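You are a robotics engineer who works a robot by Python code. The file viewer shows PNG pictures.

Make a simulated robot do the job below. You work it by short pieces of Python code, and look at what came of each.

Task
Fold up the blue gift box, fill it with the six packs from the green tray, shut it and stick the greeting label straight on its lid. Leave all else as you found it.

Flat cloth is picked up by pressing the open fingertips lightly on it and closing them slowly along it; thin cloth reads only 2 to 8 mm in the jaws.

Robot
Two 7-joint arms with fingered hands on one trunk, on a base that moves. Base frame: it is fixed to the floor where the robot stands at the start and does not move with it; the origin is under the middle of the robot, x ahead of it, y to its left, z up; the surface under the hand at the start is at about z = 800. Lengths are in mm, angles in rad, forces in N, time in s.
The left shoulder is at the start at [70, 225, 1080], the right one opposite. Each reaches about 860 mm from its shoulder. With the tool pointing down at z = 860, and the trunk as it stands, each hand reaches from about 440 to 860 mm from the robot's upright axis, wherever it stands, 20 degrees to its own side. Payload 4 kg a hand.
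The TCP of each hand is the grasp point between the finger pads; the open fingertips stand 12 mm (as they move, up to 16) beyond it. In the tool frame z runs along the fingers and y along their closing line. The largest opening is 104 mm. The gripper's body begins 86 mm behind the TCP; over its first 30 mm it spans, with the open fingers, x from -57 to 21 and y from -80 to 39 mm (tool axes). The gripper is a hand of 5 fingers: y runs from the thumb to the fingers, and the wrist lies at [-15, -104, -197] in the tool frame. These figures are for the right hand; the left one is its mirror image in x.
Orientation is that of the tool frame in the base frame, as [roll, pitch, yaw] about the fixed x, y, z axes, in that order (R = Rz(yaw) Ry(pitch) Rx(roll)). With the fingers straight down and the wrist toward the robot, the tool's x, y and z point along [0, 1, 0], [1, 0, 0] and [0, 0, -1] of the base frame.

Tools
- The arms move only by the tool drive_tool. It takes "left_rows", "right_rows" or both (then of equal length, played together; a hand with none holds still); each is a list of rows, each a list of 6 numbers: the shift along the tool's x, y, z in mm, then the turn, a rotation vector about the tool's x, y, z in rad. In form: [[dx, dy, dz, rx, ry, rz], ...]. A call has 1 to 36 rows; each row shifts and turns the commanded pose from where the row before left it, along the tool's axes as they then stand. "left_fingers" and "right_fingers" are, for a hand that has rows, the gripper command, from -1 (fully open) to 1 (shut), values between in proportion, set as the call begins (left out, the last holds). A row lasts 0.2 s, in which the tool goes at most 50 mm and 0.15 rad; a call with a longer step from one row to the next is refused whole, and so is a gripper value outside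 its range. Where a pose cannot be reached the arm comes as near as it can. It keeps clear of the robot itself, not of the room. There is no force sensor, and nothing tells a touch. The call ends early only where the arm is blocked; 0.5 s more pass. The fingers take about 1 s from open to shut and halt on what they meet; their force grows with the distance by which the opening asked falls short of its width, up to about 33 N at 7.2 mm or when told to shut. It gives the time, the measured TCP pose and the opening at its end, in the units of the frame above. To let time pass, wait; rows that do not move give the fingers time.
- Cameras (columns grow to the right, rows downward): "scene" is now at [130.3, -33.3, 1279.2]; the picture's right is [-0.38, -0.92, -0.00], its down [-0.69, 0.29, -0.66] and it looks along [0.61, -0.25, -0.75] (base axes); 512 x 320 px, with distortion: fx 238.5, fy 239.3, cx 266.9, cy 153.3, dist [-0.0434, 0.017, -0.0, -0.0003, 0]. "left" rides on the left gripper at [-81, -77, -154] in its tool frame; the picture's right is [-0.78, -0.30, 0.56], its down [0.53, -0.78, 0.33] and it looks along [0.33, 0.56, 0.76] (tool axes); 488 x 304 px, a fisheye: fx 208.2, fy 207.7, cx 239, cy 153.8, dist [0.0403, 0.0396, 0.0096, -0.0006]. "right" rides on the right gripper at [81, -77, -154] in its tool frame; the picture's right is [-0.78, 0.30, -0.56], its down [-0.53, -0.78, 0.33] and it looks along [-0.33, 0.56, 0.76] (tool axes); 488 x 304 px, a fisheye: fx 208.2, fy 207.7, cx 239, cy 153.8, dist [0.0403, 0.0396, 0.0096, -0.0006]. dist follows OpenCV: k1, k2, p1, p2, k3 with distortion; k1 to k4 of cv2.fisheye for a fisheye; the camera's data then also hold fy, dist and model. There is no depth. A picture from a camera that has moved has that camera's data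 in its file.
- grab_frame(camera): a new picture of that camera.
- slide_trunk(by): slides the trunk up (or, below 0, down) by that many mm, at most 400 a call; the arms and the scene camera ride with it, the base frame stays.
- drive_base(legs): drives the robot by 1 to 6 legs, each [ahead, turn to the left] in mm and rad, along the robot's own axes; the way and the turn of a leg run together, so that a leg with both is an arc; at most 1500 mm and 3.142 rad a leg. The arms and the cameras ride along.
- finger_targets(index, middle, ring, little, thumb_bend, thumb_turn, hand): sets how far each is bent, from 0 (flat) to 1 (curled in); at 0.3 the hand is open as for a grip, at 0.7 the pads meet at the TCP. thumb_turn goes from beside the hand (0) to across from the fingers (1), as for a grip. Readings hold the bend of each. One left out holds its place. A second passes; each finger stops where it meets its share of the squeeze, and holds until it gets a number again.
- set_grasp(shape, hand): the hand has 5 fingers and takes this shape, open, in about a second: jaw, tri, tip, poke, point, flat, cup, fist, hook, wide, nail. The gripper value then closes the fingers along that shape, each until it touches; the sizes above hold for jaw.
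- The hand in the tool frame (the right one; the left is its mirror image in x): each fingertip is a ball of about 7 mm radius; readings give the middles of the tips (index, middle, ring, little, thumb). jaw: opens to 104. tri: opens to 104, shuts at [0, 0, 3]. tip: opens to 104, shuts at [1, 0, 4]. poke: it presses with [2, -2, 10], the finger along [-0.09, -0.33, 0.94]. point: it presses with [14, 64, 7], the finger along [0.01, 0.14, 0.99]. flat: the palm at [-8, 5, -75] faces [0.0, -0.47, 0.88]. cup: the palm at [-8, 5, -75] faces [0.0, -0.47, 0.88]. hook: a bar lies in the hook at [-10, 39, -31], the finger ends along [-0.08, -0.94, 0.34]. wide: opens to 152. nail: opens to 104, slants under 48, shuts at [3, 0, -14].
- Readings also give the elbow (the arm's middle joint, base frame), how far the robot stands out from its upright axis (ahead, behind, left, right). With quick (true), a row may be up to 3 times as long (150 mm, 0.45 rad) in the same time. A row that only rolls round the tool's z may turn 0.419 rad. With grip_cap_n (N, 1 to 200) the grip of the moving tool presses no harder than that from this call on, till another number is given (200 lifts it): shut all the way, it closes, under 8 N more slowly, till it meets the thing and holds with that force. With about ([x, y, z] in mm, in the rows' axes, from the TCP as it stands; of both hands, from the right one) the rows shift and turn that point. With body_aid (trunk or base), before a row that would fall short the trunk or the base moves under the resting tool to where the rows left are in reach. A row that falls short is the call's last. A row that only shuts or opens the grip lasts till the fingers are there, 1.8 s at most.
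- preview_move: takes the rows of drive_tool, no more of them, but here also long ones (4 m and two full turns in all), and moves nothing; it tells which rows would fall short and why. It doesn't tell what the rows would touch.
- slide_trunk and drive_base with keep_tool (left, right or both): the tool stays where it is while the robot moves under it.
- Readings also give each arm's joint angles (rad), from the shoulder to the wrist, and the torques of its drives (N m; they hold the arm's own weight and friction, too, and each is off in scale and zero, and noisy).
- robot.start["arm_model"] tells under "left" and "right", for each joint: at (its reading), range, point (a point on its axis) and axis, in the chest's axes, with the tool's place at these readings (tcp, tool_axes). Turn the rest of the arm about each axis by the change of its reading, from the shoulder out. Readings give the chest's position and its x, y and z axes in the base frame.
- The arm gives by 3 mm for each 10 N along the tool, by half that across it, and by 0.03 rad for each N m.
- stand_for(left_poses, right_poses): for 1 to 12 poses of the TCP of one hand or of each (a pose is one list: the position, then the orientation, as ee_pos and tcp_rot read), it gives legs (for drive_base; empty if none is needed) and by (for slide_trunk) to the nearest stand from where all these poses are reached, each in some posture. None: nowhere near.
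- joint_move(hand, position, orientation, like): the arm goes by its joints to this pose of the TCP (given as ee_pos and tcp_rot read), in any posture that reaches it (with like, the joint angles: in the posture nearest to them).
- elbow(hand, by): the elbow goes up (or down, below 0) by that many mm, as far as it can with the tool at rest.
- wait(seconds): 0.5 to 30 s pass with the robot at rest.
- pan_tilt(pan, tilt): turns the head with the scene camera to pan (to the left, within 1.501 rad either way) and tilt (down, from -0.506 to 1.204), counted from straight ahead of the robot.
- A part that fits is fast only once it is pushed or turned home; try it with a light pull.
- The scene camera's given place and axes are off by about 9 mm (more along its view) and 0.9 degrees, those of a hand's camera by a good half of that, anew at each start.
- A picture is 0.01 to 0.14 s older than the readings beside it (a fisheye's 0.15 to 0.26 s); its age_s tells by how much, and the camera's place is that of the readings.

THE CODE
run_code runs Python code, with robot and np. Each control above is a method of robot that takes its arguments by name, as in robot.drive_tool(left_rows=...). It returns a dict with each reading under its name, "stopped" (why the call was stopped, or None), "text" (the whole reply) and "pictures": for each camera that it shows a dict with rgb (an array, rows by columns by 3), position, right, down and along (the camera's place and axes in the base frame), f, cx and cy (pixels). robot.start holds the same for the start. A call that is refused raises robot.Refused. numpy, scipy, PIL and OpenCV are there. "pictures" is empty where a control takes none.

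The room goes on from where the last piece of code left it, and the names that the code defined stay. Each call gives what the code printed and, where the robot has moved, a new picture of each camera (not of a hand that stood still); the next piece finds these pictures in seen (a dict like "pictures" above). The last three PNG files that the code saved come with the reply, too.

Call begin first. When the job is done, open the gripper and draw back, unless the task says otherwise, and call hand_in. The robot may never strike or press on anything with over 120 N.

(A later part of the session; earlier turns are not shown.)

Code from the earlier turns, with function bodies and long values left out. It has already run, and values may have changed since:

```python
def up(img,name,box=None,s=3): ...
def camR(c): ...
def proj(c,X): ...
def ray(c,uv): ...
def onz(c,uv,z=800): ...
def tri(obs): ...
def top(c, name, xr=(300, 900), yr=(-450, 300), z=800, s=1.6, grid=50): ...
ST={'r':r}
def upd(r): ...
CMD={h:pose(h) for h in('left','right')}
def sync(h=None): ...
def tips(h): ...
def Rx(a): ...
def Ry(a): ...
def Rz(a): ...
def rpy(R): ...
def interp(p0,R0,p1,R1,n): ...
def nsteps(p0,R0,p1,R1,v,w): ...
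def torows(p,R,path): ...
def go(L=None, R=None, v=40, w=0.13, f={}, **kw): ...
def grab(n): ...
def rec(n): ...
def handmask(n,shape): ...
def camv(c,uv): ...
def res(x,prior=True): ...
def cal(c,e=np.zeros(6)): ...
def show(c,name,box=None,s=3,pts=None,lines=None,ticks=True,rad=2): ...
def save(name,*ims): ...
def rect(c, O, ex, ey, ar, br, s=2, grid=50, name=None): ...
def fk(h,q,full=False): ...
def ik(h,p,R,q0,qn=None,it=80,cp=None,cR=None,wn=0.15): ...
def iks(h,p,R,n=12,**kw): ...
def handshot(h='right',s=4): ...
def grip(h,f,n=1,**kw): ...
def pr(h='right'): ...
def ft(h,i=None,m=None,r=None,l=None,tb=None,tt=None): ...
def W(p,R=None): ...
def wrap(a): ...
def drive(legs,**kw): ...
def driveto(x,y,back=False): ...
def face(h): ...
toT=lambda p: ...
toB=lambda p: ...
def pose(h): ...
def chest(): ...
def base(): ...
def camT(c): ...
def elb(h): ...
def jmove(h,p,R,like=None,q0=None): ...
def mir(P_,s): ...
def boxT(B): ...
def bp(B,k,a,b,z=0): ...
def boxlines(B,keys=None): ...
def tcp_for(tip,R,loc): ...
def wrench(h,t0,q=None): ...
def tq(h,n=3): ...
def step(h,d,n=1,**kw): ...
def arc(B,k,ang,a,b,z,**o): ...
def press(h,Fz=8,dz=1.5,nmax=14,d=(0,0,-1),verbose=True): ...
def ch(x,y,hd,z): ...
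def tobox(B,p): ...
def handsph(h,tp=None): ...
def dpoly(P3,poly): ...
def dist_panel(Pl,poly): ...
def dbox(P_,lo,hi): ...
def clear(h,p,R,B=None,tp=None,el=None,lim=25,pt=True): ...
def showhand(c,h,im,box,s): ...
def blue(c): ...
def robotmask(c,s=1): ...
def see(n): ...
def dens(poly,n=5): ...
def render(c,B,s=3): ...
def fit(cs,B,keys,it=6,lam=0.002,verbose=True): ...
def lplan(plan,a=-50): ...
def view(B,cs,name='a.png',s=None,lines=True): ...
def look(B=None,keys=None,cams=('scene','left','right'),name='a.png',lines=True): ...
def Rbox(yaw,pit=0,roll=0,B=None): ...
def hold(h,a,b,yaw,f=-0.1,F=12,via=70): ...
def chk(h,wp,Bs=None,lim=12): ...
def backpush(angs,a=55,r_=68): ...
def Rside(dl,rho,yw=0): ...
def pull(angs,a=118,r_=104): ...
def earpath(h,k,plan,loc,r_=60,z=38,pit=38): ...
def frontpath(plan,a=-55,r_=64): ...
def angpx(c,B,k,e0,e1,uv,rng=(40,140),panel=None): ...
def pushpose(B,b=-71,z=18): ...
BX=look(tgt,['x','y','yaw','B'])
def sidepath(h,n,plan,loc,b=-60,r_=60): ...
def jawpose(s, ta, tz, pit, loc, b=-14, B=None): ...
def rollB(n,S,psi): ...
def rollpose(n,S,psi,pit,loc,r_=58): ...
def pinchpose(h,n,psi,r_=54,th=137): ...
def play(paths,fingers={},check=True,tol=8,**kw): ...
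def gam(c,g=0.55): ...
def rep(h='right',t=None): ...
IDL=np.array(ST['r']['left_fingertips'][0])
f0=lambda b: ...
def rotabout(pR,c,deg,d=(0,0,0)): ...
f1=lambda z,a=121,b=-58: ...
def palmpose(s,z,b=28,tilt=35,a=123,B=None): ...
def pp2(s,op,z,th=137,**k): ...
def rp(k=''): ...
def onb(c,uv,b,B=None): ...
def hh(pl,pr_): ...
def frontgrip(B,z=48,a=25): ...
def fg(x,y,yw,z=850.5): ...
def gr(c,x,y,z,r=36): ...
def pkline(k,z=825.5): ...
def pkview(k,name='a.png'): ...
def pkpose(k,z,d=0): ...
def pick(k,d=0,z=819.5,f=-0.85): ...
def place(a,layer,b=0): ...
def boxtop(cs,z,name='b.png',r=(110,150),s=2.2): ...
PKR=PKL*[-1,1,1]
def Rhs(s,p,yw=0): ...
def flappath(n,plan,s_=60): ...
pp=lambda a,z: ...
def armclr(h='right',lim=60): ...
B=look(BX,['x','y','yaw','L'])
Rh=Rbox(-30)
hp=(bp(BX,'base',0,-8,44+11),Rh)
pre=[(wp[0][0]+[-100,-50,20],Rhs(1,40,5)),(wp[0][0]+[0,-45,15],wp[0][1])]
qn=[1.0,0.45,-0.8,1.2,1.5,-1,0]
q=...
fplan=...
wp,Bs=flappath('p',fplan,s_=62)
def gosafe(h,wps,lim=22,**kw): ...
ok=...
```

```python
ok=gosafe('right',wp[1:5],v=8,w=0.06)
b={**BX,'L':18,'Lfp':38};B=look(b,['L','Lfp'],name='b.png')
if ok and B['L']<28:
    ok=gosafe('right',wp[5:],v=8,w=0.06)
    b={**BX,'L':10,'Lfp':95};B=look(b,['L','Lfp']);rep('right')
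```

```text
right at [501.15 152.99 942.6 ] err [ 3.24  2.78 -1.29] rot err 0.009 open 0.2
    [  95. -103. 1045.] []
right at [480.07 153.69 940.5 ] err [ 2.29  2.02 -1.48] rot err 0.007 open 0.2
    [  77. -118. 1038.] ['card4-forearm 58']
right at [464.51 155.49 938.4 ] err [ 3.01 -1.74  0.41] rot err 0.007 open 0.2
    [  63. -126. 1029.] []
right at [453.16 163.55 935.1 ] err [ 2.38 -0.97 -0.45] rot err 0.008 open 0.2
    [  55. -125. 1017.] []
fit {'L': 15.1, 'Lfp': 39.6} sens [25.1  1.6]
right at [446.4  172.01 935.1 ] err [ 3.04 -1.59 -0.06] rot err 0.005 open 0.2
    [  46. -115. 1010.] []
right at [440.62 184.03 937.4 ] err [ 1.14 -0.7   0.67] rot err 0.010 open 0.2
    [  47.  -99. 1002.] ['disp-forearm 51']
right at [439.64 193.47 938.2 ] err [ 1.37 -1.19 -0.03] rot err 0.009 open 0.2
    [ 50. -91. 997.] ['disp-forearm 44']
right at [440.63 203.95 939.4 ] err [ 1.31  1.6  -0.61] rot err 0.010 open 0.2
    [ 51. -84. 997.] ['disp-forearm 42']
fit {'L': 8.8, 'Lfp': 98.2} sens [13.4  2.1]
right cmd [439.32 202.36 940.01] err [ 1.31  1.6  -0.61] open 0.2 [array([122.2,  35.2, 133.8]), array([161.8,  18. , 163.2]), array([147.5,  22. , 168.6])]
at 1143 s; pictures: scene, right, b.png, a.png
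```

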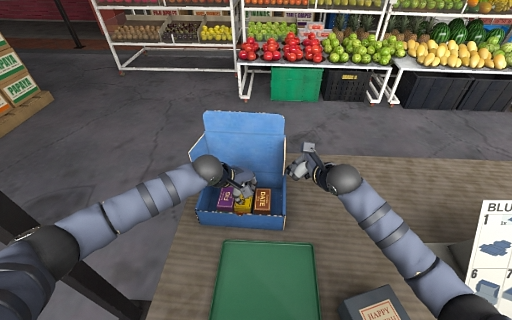

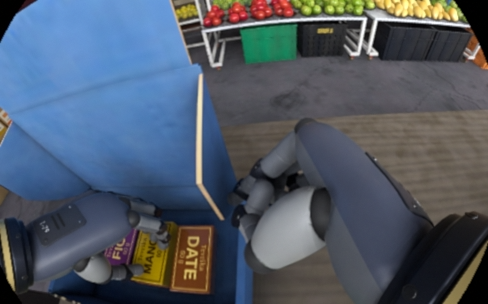

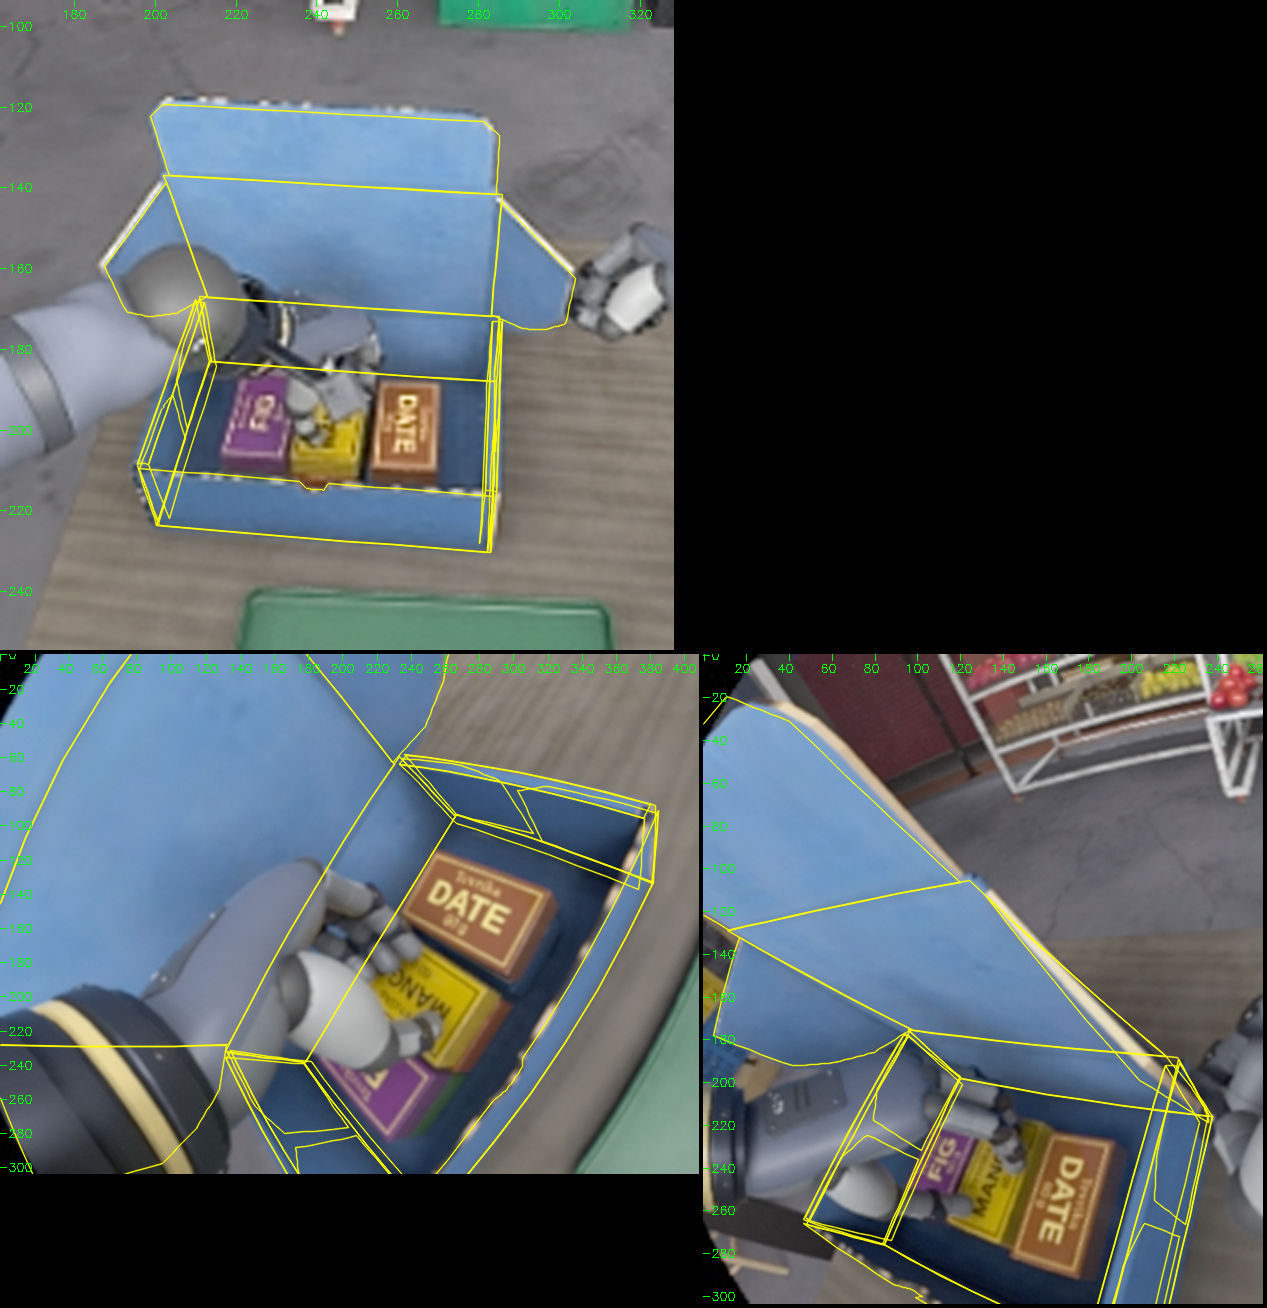

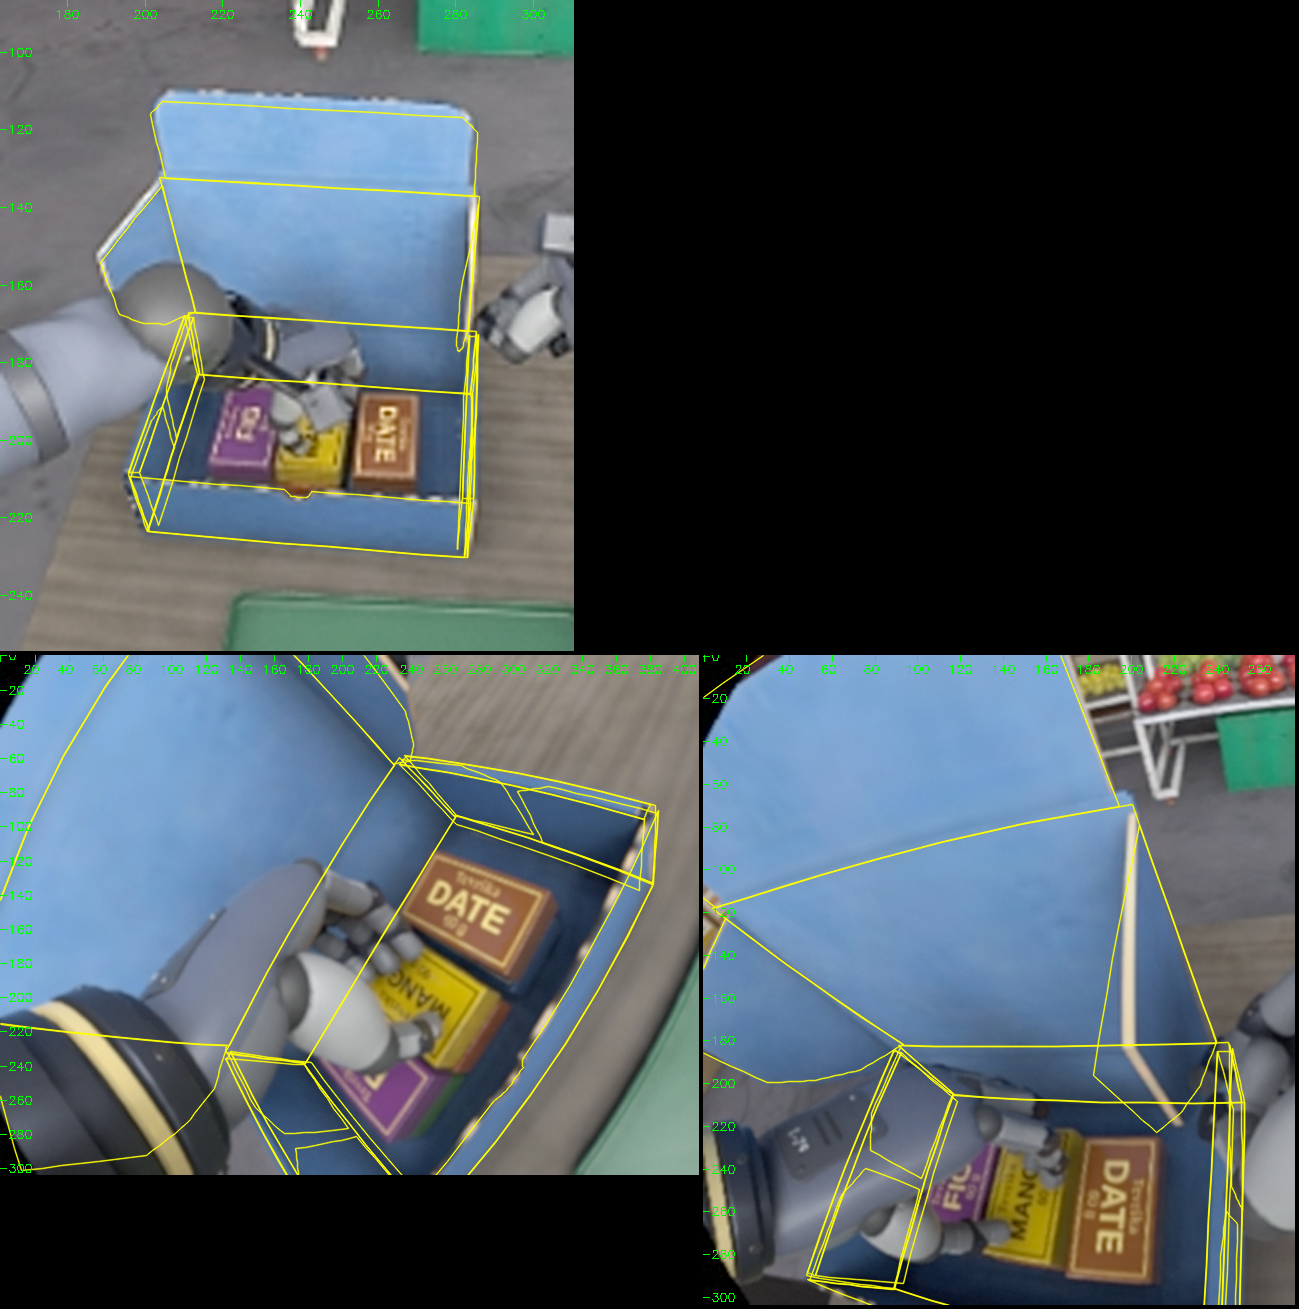

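```python
gosafe('right',[wp[5],(wp[4][0]+[-30,-25,40],Rhs(1,30,6)),(np.array([370,170,1100.]),Rbox(15))],v=15);sync('right')
go(L=[(CMD['left'][0]+[0,0,20],None),(CMD['left'][0]+[-25,0,85],None),(np.array([270,400,1000.]),Rbox(-30,40))],v=25)
upd(robot.set_grasp(shape='point',hand='left'));upd(robot.wait(seconds=1));sync();pr('left')
b={**BX,'L':6.5,'Lfp':56};B=look(b,['x','y','yaw','L']);BX.update(B)
tplan=[(-14,150),(0,150),(20,150),(40,148),(58,142),(72,132),(85,120),(97,110)]
def tuckpath(tplan,pit=66,yw=-25):
    wl=[];wr=[];Bs=[]
    for ta,sb in tplan:
        b={**BX,'T':ta};Rr=Rbox(15,0);Rl=Rbox(yw,pit)
        wr.append((tcp_for(bp(b,'T',8,320+52,-10),Rr,PKR),Rr));wl.append((tcp_for(bp(b,'L',0,160+sb,7),Rl,IDL),Rl));Bs.append({**b,'T':max(ta,0)})
    return wl,wr,Bs
wl,wr,Bs=tuckpath(tplan);chk('left',wl,Bs,lim=14);chk('right',wr,Bs,lim=14);print([hh(a,b) for a,b in zip(wl,wr)])
```

```text
right at [446.53 174.25 934.1 ] err [ 3.17  0.66 -1.06] rot err 0.005 open 0.2
    [  50. -116. 1012.] []
right at [423.59 140.6  974.3 ] err [ 2.81  1.08 -1.25] rot err 0.005 open 0.2
    [  74. -141. 1047.] []
right at [ 371.17  172.83 1099.4 ] err [ 1.17  2.83 -0.6 ] rot err 0.013 open 0.2
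    [ 158. -107. 1145.] []
left at [271.45 401.31 998.2 ] err [ 1.45  1.31 -1.8 ] rot err 0.003 open 33.1
point 96.3 [0.29, 1.0, 1.0, 1.0, 0.98, 0.87] [[-14.1, 63.1, -0.1], [10.2, -6.8, -57.2], [24.1, -10.3, -63.5], [36.9, -9.8, -67.2], [-18.4, 29.3, -26.7]]
fit {'x': 419.5, 'y': 332.9, 'yaw': 267.7, 'L': 6.7} sens [ 7.2  7.5 12.4 13.9]
0 [ 0.3   0.3  -0.42  1.47 -0.23  0.2   0.64] 0 ['L-idx 0', 'T-idx 5']
1 [ 0.3   0.3  -0.42  1.47 -0.23  0.2   0.64] 0 ['L-idx 0', 'T-idx 5']
2 [ 0.3   0.3  -0.42  1.47 -0.23  0.2   0.64] 0 ['L-idx 0', 'T-idx 5']
3 [ 0.3   0.3  -0.42  1.46 -0.23  0.21  0.63] 0 ['L-idx 0', 'T-idx 7']
4 [ 0.3   0.29 -0.41  1.44 -0.23  0.22  0.63] 0 ['L-idx 0', 'T-idx 13']
5 [ 0.3   0.28 -0.41  1.41 -0.23  0.26  0.61] 0 ['L-idx 0']
6 [ 0.3   0.26 -0.4   1.37 -0.23  0.29  0.59] 0 ['L-idx 0']
7 [ 0.3   0.25 -0.39  1.33 -0.23  0.32  0.58] 0 ['F-flange 11', 'L-idx 0', 'Rm-flange 11', 'Im-flange 13']
0 [ 1.4  -0.06 -1.04  0.91  0.72 -1.34  0.61] 0 ['T-idx 11']
1 [ 1.41 -0.02 -1.09  0.99  0.75 -1.36  0.67] 0 ['T-idx -1']
2 [ 1.41  0.03 -1.14  1.1   0.78 -1.39  0.75] 0 ['T-idx -1']
3 [ 1.41  0.06 -1.19  1.2   0.8  -1.41  0.82] 0 ['T-idx -1']
4 [ 1.4   0.09 -1.24  1.27  0.81 -1.4   0.88] 0 ['T-idx -1']
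5 [ 1.4   0.11 -1.28  1.3   0.82 -1.38  0.92] 0 ['T-idx -0']
6 [ 1.4   0.12 -1.32  1.32  0.82 -1.36  0.95] 0 ['T-idx -0']
7 [ 1.39  0.13 -1.35  1.33  0.82 -1.34  0.97] 0 ['T-idx 0']
[(52, 'idx', 'idx'), (51, 'idx', 'idx'), (47, 'idx', 'idx'), (41, 'idx', 'idx'), (38, 'idx', 'idx'), (38, 'idx', 'idx'), (39, 'idx', 'idx'), (39, 'idx', 'idx')]
at 1153 s; pictures: scene, right, left, a.png
```

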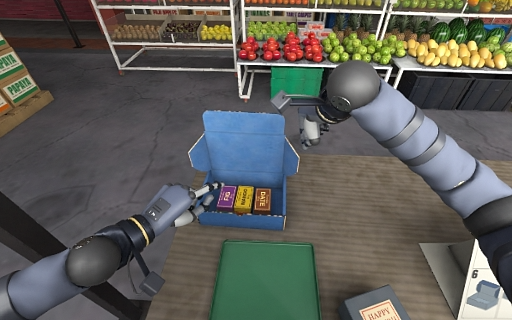

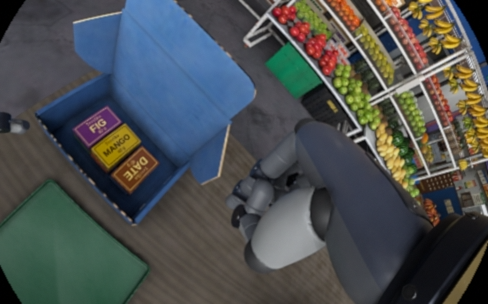

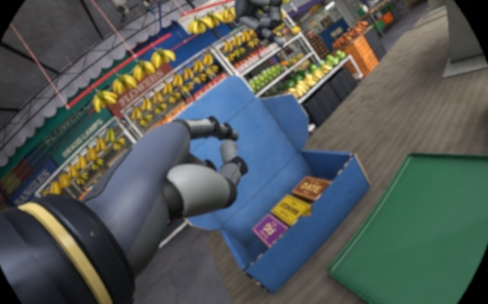

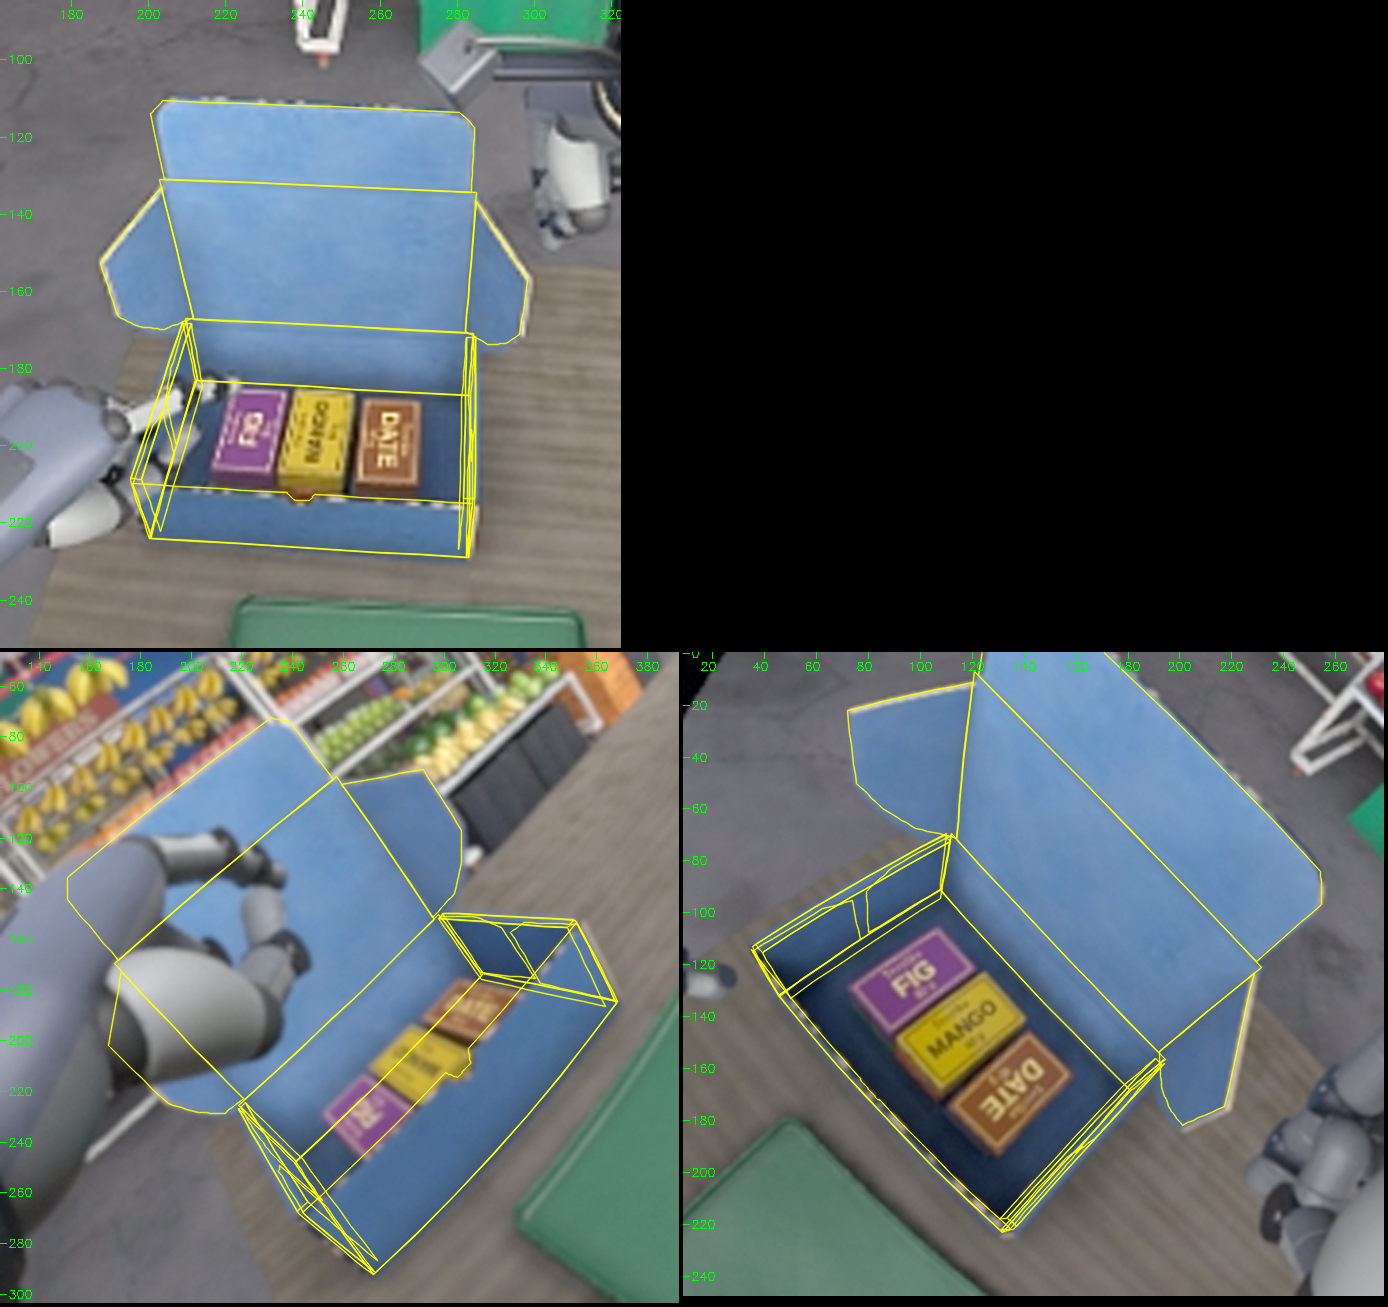

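```python
tplan=[(-14,149),(0,149),(20,149),(40,148),(58,142),(72,134),(85,124),(97,114)]
wl,wr,Bs=tuckpath(tplan,pit=61);chk('left',wl[-3:],Bs[-3:],lim=20)
go(L=[(wl[0][0]+[-90,20,10],wl[0][1]),(wl[0][0]+[-25,0,0],wl[0][1])],v=25);sync('left');print(ST['r']['left_joint angles'],armclr('left'))
ok=gosafe('right',[(np.array([420,260,1165.]),wr[0][1]),(wr[0][0]+[3,0,55],wr[0][1])],v=25);sync('right')
go(L=[(wl[0][0]+[-3,0,0],wl[0][1])],R=[wr[0]],v=10)
rep('left');rep('right');look(BX,None)
```

```text
0 [ 0.32  0.36 -0.47  1.5  -0.27  0.1   0.73] 0 ['L-idx 0', 'T-idx 17']
1 [ 0.31  0.34 -0.46  1.47 -0.28  0.13  0.72] 0 ['L-idx 0', 'T-mid 12']
2 [ 0.3   0.32 -0.45  1.44 -0.28  0.16  0.7 ] 0 ['L-idx 0', 'T-mid 7']
left at [441.36 353.6  973.4 ] err [-0.61 -3.15 -1.16] rot err 0.004 open 96.3
[0.25, 0.391, -0.463, 1.644, -0.447, 0.031, 0.906] (array([-30., 598., 958.]), [])
right at [ 420.87  256.97 1165.2 ] err [ 0.87 -3.03  0.2 ] rot err 0.007 open 0.2
    [ 204.  -17. 1201.] []
right at [ 515.7   317.37 1146.6 ] err [-0.14 -0.89 -2.3 ] rot err 0.006 open 0.2
    [ 203.   74. 1246.] []
left at [463.49 358.58 976.4 ] err [-0.49  1.84  1.84] rot err 0.004 open 96.3
right at [ 512.31  317.15 1092.6 ] err [-0.53 -1.12 -1.3 ] rot err 0.005 open 0.2
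left cmd [463.97 356.75 974.56] err [-0.49  1.84  1.84] open 96.3 [array([ -2.5,  64.3, 226.4]), array([-59. ,  -1.1, 194.3]), array([-14.5,  27.7, 211.4])] 
right cmd [ 512.84  318.26 1093.9 ] err [-0.53 -1.12 -1.3 ] open 0.2 [array([ 10.9,  91.9, 285.6]), array([ 21.1,  92.3, 335.7]), array([  7.1,  88.6, 329.2])]
at 1162 s; pictures: scene, right, left, a.png
```

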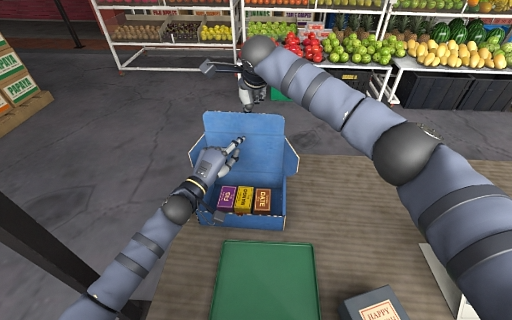

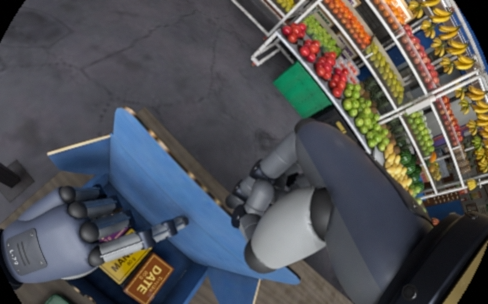

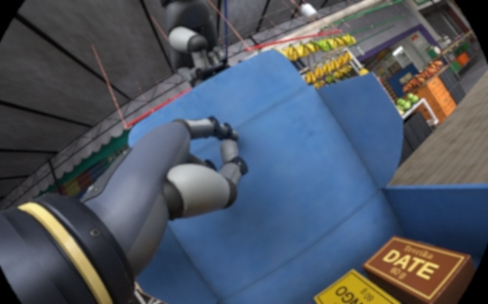

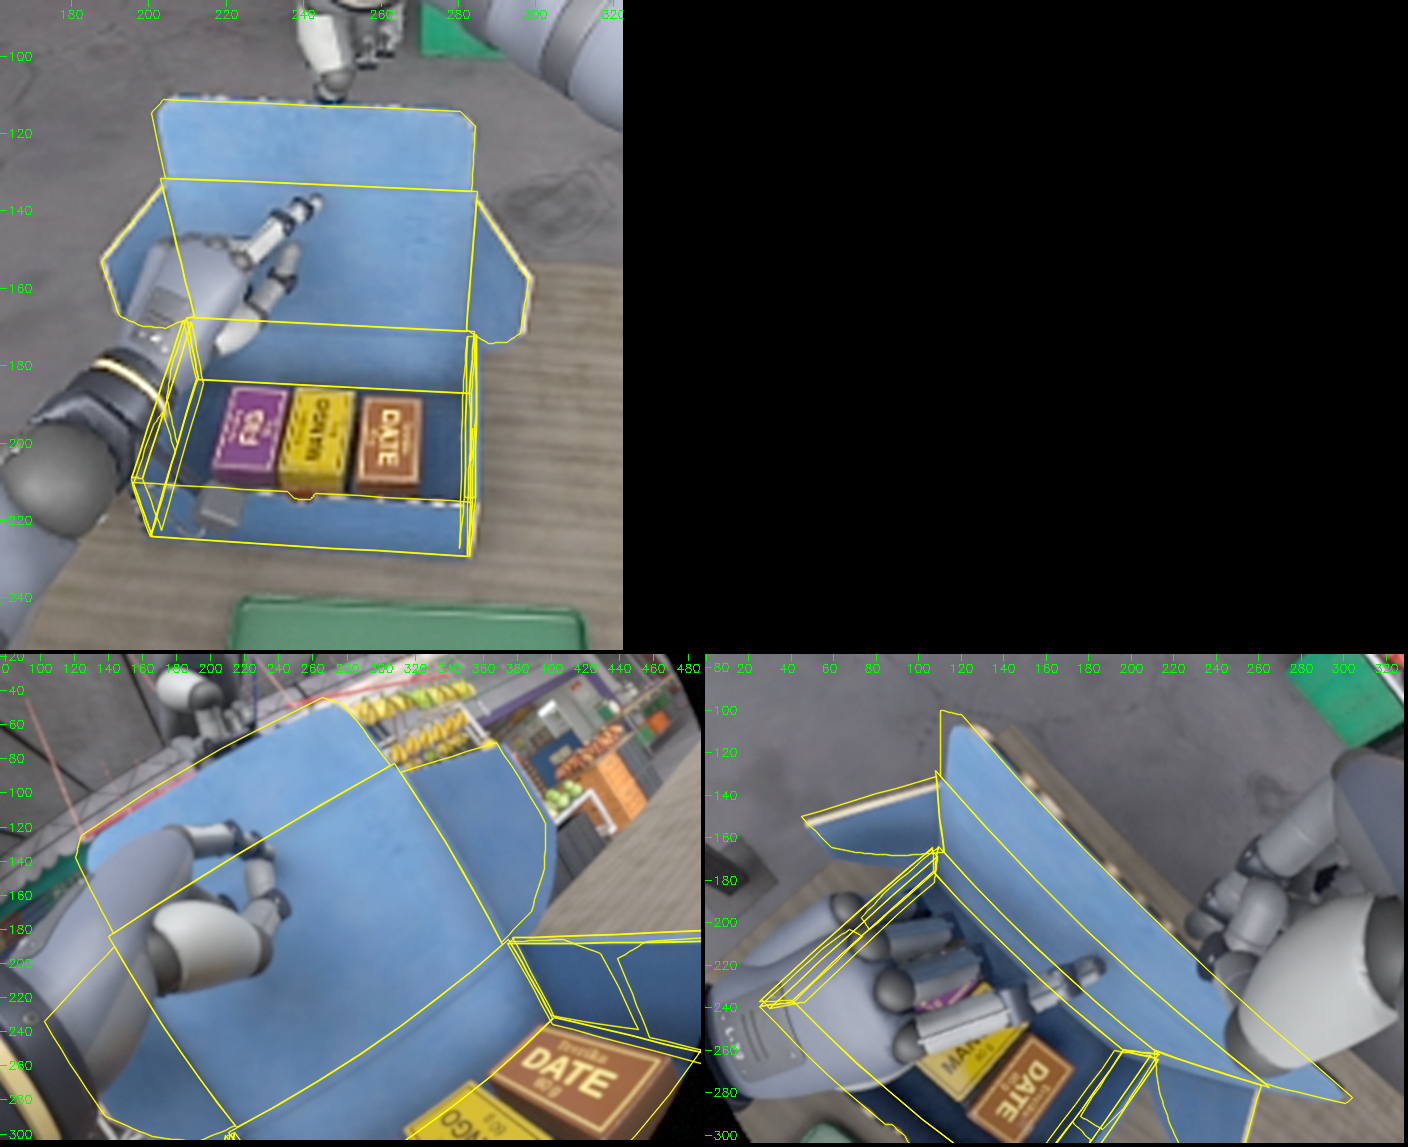

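```python
print(BX); print(tplan)
pr('left'); pr('right')
cs={n:see(n) for n in ('scene','left','right')}
```

```text
{'x': 419.5, 'y': 332.9, 'yaw': 267.7, 'B': 87.3, 'L': 6.7, 'Bep': 88, 'Bem': 90, 'F': 88.5, 'Fem': 90, 'Fep': 90, 'Sp': 90, 'Rp': 90, 'Ip': 90, 'Sm': 90, 'Rm': 90.0, 'Im': 90.0, 'Lfm': 60, 'Lfp': 56}
[(-14, 149), (0, 149), (20, 149), (40, 148), (58, 142), (72, 134), (85, 124), (97, 114)]
point 96.3 [0.29, 1.0, 1.0, 1.0, 0.98, 0.87] [[-13.5, 61.7, -0.2], [10.2, -6.8, -57.2], [24.1, -10.3, -63.5], [36.9, -9.8, -67.2], [-18.0, 30.1, -26.3]]
poke 0.2 [0.71, 0.93, 0.95, 0.96, 1.0, 1.0] [[1.5, -1.1, 3.0], [-8.4, -3.3, -47.1], [-24.9, -7.0, -55.0], [-36.3, -7.5, -61.9], [6.0, -3.2, -40.6]]
at 1162 s; pictures: none, as the robot has not moved
```

```python
wl,wr,Bs=tuckpath(tplan,pit=61)
for i in range(len(wl)): print(i,wl[i][0].round(),wr[i][0].round(),hh(wl[i],wr[i]))
print(pose('left')[0],pose('right')[0])
t0l=tq('left');t0r=tq('right')
go(L=wl[1:4],R=wr[1:4],v=8)
print(wrench('left',t0l),wrench('right',t0r))
B2=look({**BX,'T':40})
```

```text
0 [467. 357. 975.] [ 513.  318. 1094.] (54, 'idx', 'idx')
1 [467. 357. 975.] [ 500.  319. 1097.] (52, 'idx', 'idx')
2 [467. 357. 975.] [ 482.  320. 1096.] (46, 'idx', 'idx')
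3 [467. 357. 974.] [ 465.  320. 1089.] (39, 'idx', 'idx')
4 [467. 357. 968.] [ 453.  321. 1078.] (34, 'idx', 'idx')
5 [468. 357. 960.] [ 446.  321. 1067.] (33, 'idx', 'idx')
6 [469. 357. 950.] [ 442.  321. 1055.] (32, 'idx', 'idx')
7 [469. 357. 940.] [ 441.  321. 1044.] (31, 'idx', 'idx')
[463.49 358.58 976.4 ] [ 512.31  317.15 1092.6 ]
left at [462.91 358.09 976.9 ] err [-4.13  1.34  3.33] rot err 0.015 open 0.2
right at [ 466.55  319.28 1095.  ] err [ 1.48 -0.9   6.22] rot err 0.007 open 0.2
[11.44 -2.98 -1.61] [-4.61 -0.79 -4.19]
at 1167 s; pictures: scene, right, left, a.png
```

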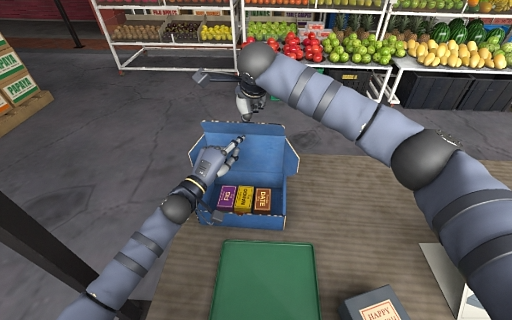

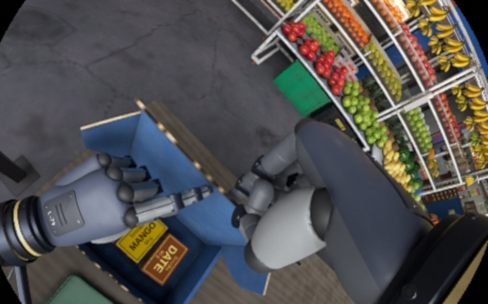

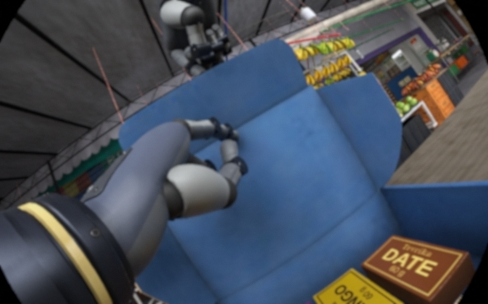

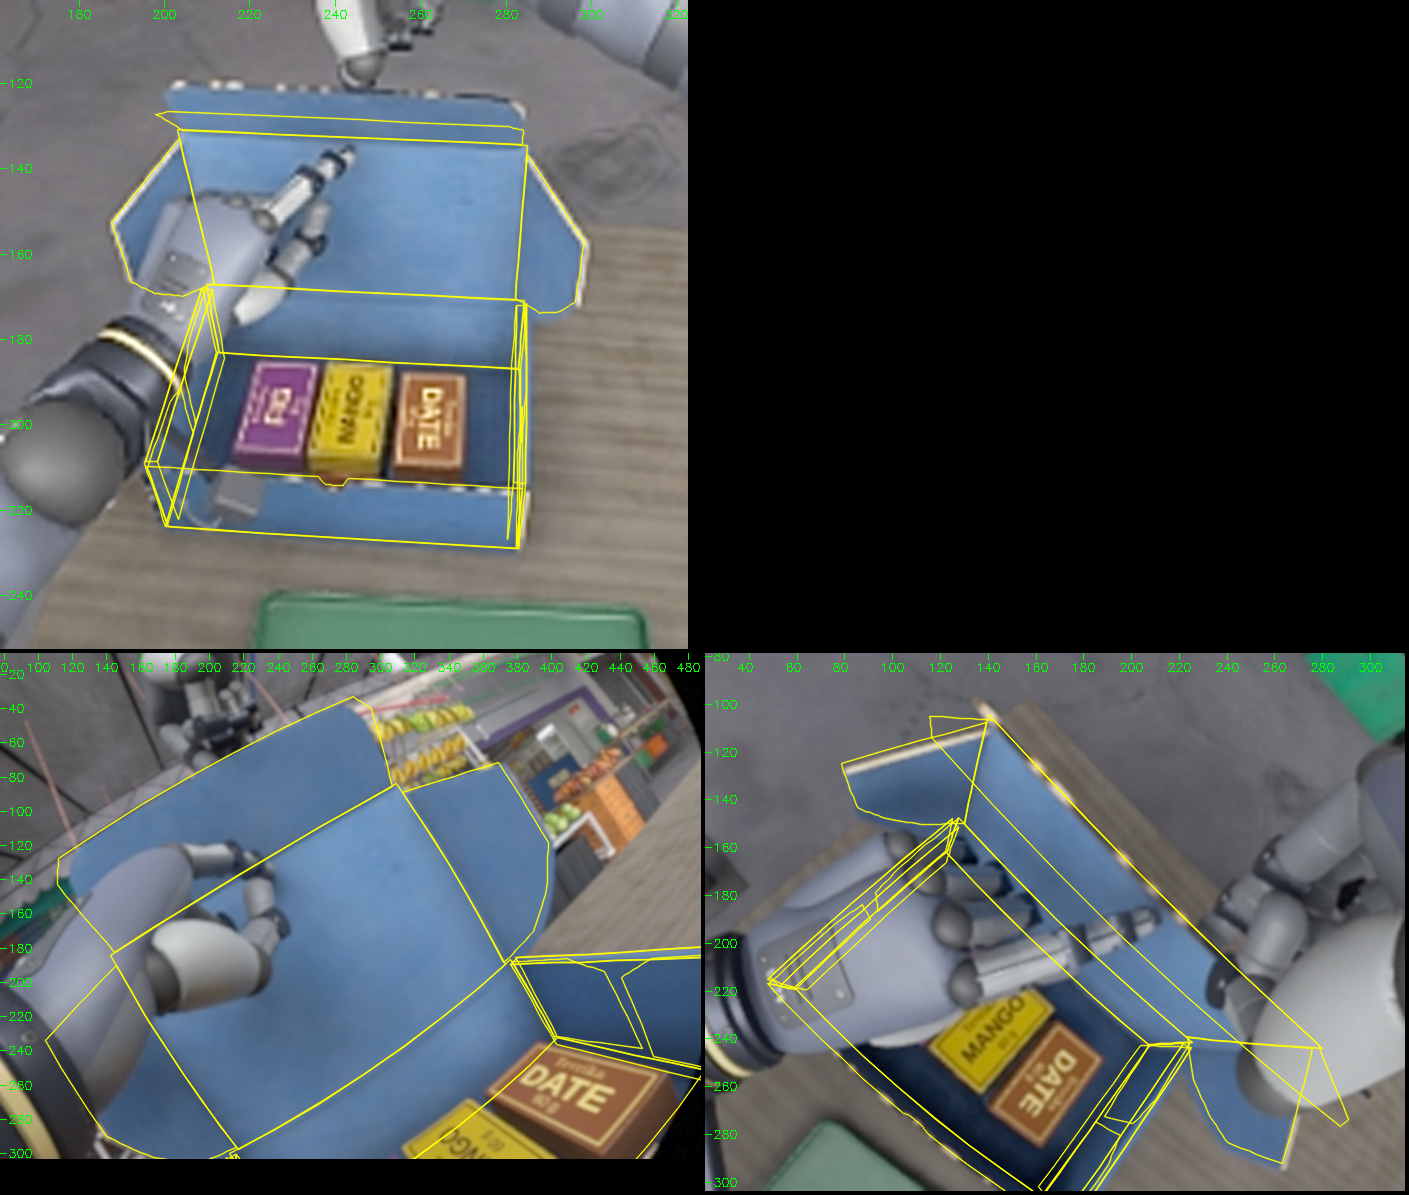

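```python
B2=look({**BX,'T':30},keys=['x','y','yaw','L','T','B'])
print({k:round(B2[k],1) for k in ['x','y','yaw','L','T','B']})
pr('left');pr('right')
for h in ('left','right'):
    print(h,CMD[h][0],pose(h)[0]); 
tr=pose('right');tipR=tr[0]+tr[1]@np.array(ST['r']['right_fingertips'][0]) if 'right_fingertips' in ST['r'] else None
print(list(ST['r'].keys()))
print(tips('right')[0],tips('left')[0])
T=boxT(B2)
print((tips('right')[0]-T['T'][1])@T['T'][0],(tips('left')[0]-T['L'][1])@T['L'][0])
```

```text
fit {'x': 420.7, 'y': 332.4, 'yaw': 266.9, 'L': 13.7, 'T': 21.0, 'B': 83.9} sens [10.5  8.3 18.2 23.3  7.5 30. ]
{'x': 420.7, 'y': 332.4, 'yaw': 266.9, 'L': 13.7, 'T': 21.0, 'B': 83.9}
point 0.2 [0.29, 1.0, 1.0, 1.0, 0.98, 0.87] [[-14.7, 63.1, -0.1], [10.2, -6.8, -57.2], [24.1, -10.3, -63.5], [36.9, -9.8, -67.2], [-18.0, 30.1, -26.3]]
poke 0.2 [0.66, 0.93, 0.95, 0.96, 1.0, 1.0] [[1.1, 7.4, 5.3], [-8.4, -3.3, -47.1], [-24.9, -7.0, -55.0], [-36.3, -7.5, -61.9], [6.0, -3.2, -40.6]]
left [467.04 356.74 973.57] [462.91 358.09 976.9 ]
right [ 465.07  320.18 1088.78] [ 466.55  319.28 1095.  ]
['stopped', 'text', 't', 'left_ee_pos', 'left_tcp_rot', 'left_opening', 'left_shape', 'left_bend', 'left_fingertips', 'left_joint angles', 'left_joint torques', 'left_elbow', 'right_ee_pos', 'right_tcp_rot', 'right_opening', 'right_shape', 'right_bend', 'right_fingertips', 'right_joint angles', 'right_joint torques', 'right_elbow', "left joints allow a turn about the tool's z of", "right joints allow a turn about the tool's z of", 'trunk travel left (down, up)', 'robot x, y, heading', 'stands out', 'chest position', 'chest axes', 'head pan, tilt', 'pictures']
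[ 473.56  321.98 1089.75] [ 482.35  330.94 1032.42]
[  7.54 371.1   -9.89] [ -1.87 313.33   8.45]
at 1167 s; pictures: a.png
```

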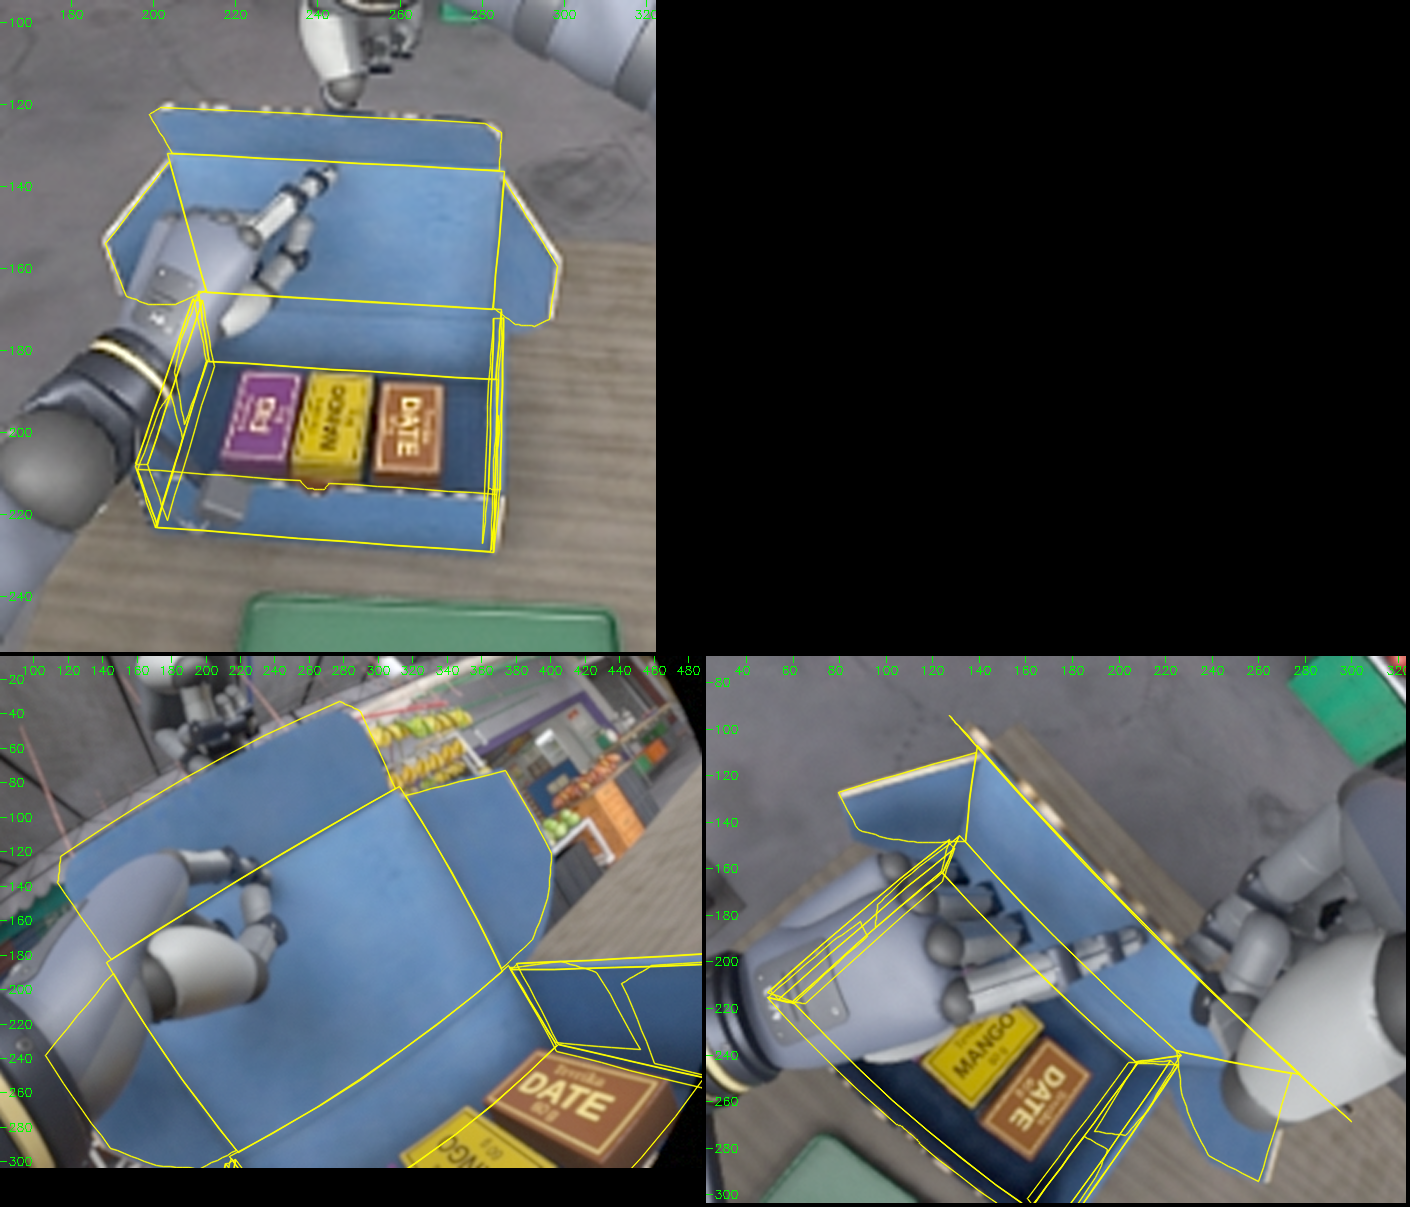

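```python
BT={**B2}
def tstep(ta,sb,r=54,B=None,v=6):
    b={**(B or BT),'T':ta}
    dR=bp(b,'T',8,320+r,-10)-tips('right')[0]; dL=bp(b,'L',-2,160+sb,8.4)-tips('left')[0]
    pl=(pose('left')[0]+dL,CMD['left'][1]);prr=(pose('right')[0]+dR,CMD['right'][1])
    print('d',dL.round(1),dR.round(1),'hh',hh(pl,prr),clear('left',*pl,b,lim=12,pt=False))
    go(L=(CMD['left'][0]+dL,None),R=(CMD['right'][0]+dR,None),v=v,tol=25)
    print('   wrench',wrench('left',t0l).round(1),wrench('right',t0r).round(1),ST['r']['right_bend'][0],ST['r']['left_bend'][0])
import inspect;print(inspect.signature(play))
tstep(34,152);tstep(47,149)
B2=look({**BT,'T':45},keys=['x','y','yaw','L','T','B'])
T=boxT(B2);print((tips('right')[0]-T['T'][1])@T['T'][0],(tips('left')[0]-T['L'][1])@T['L'][0])
```

```text
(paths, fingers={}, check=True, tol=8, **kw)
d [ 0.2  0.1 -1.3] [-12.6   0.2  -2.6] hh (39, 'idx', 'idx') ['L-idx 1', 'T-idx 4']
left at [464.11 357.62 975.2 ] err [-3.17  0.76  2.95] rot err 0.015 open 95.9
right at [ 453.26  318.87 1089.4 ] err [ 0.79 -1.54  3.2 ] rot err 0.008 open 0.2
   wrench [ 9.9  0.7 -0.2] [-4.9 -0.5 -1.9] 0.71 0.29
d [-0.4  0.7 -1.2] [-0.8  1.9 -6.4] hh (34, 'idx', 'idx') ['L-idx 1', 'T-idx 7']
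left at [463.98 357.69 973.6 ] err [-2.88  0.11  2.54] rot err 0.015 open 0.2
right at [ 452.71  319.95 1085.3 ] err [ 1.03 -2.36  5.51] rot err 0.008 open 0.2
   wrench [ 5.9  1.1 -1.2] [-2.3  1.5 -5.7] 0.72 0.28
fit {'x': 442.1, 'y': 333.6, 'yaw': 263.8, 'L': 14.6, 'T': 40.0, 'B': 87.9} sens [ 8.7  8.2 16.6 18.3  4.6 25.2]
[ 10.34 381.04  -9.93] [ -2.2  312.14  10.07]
at 1169 s; pictures: scene, right, left, a.png
```

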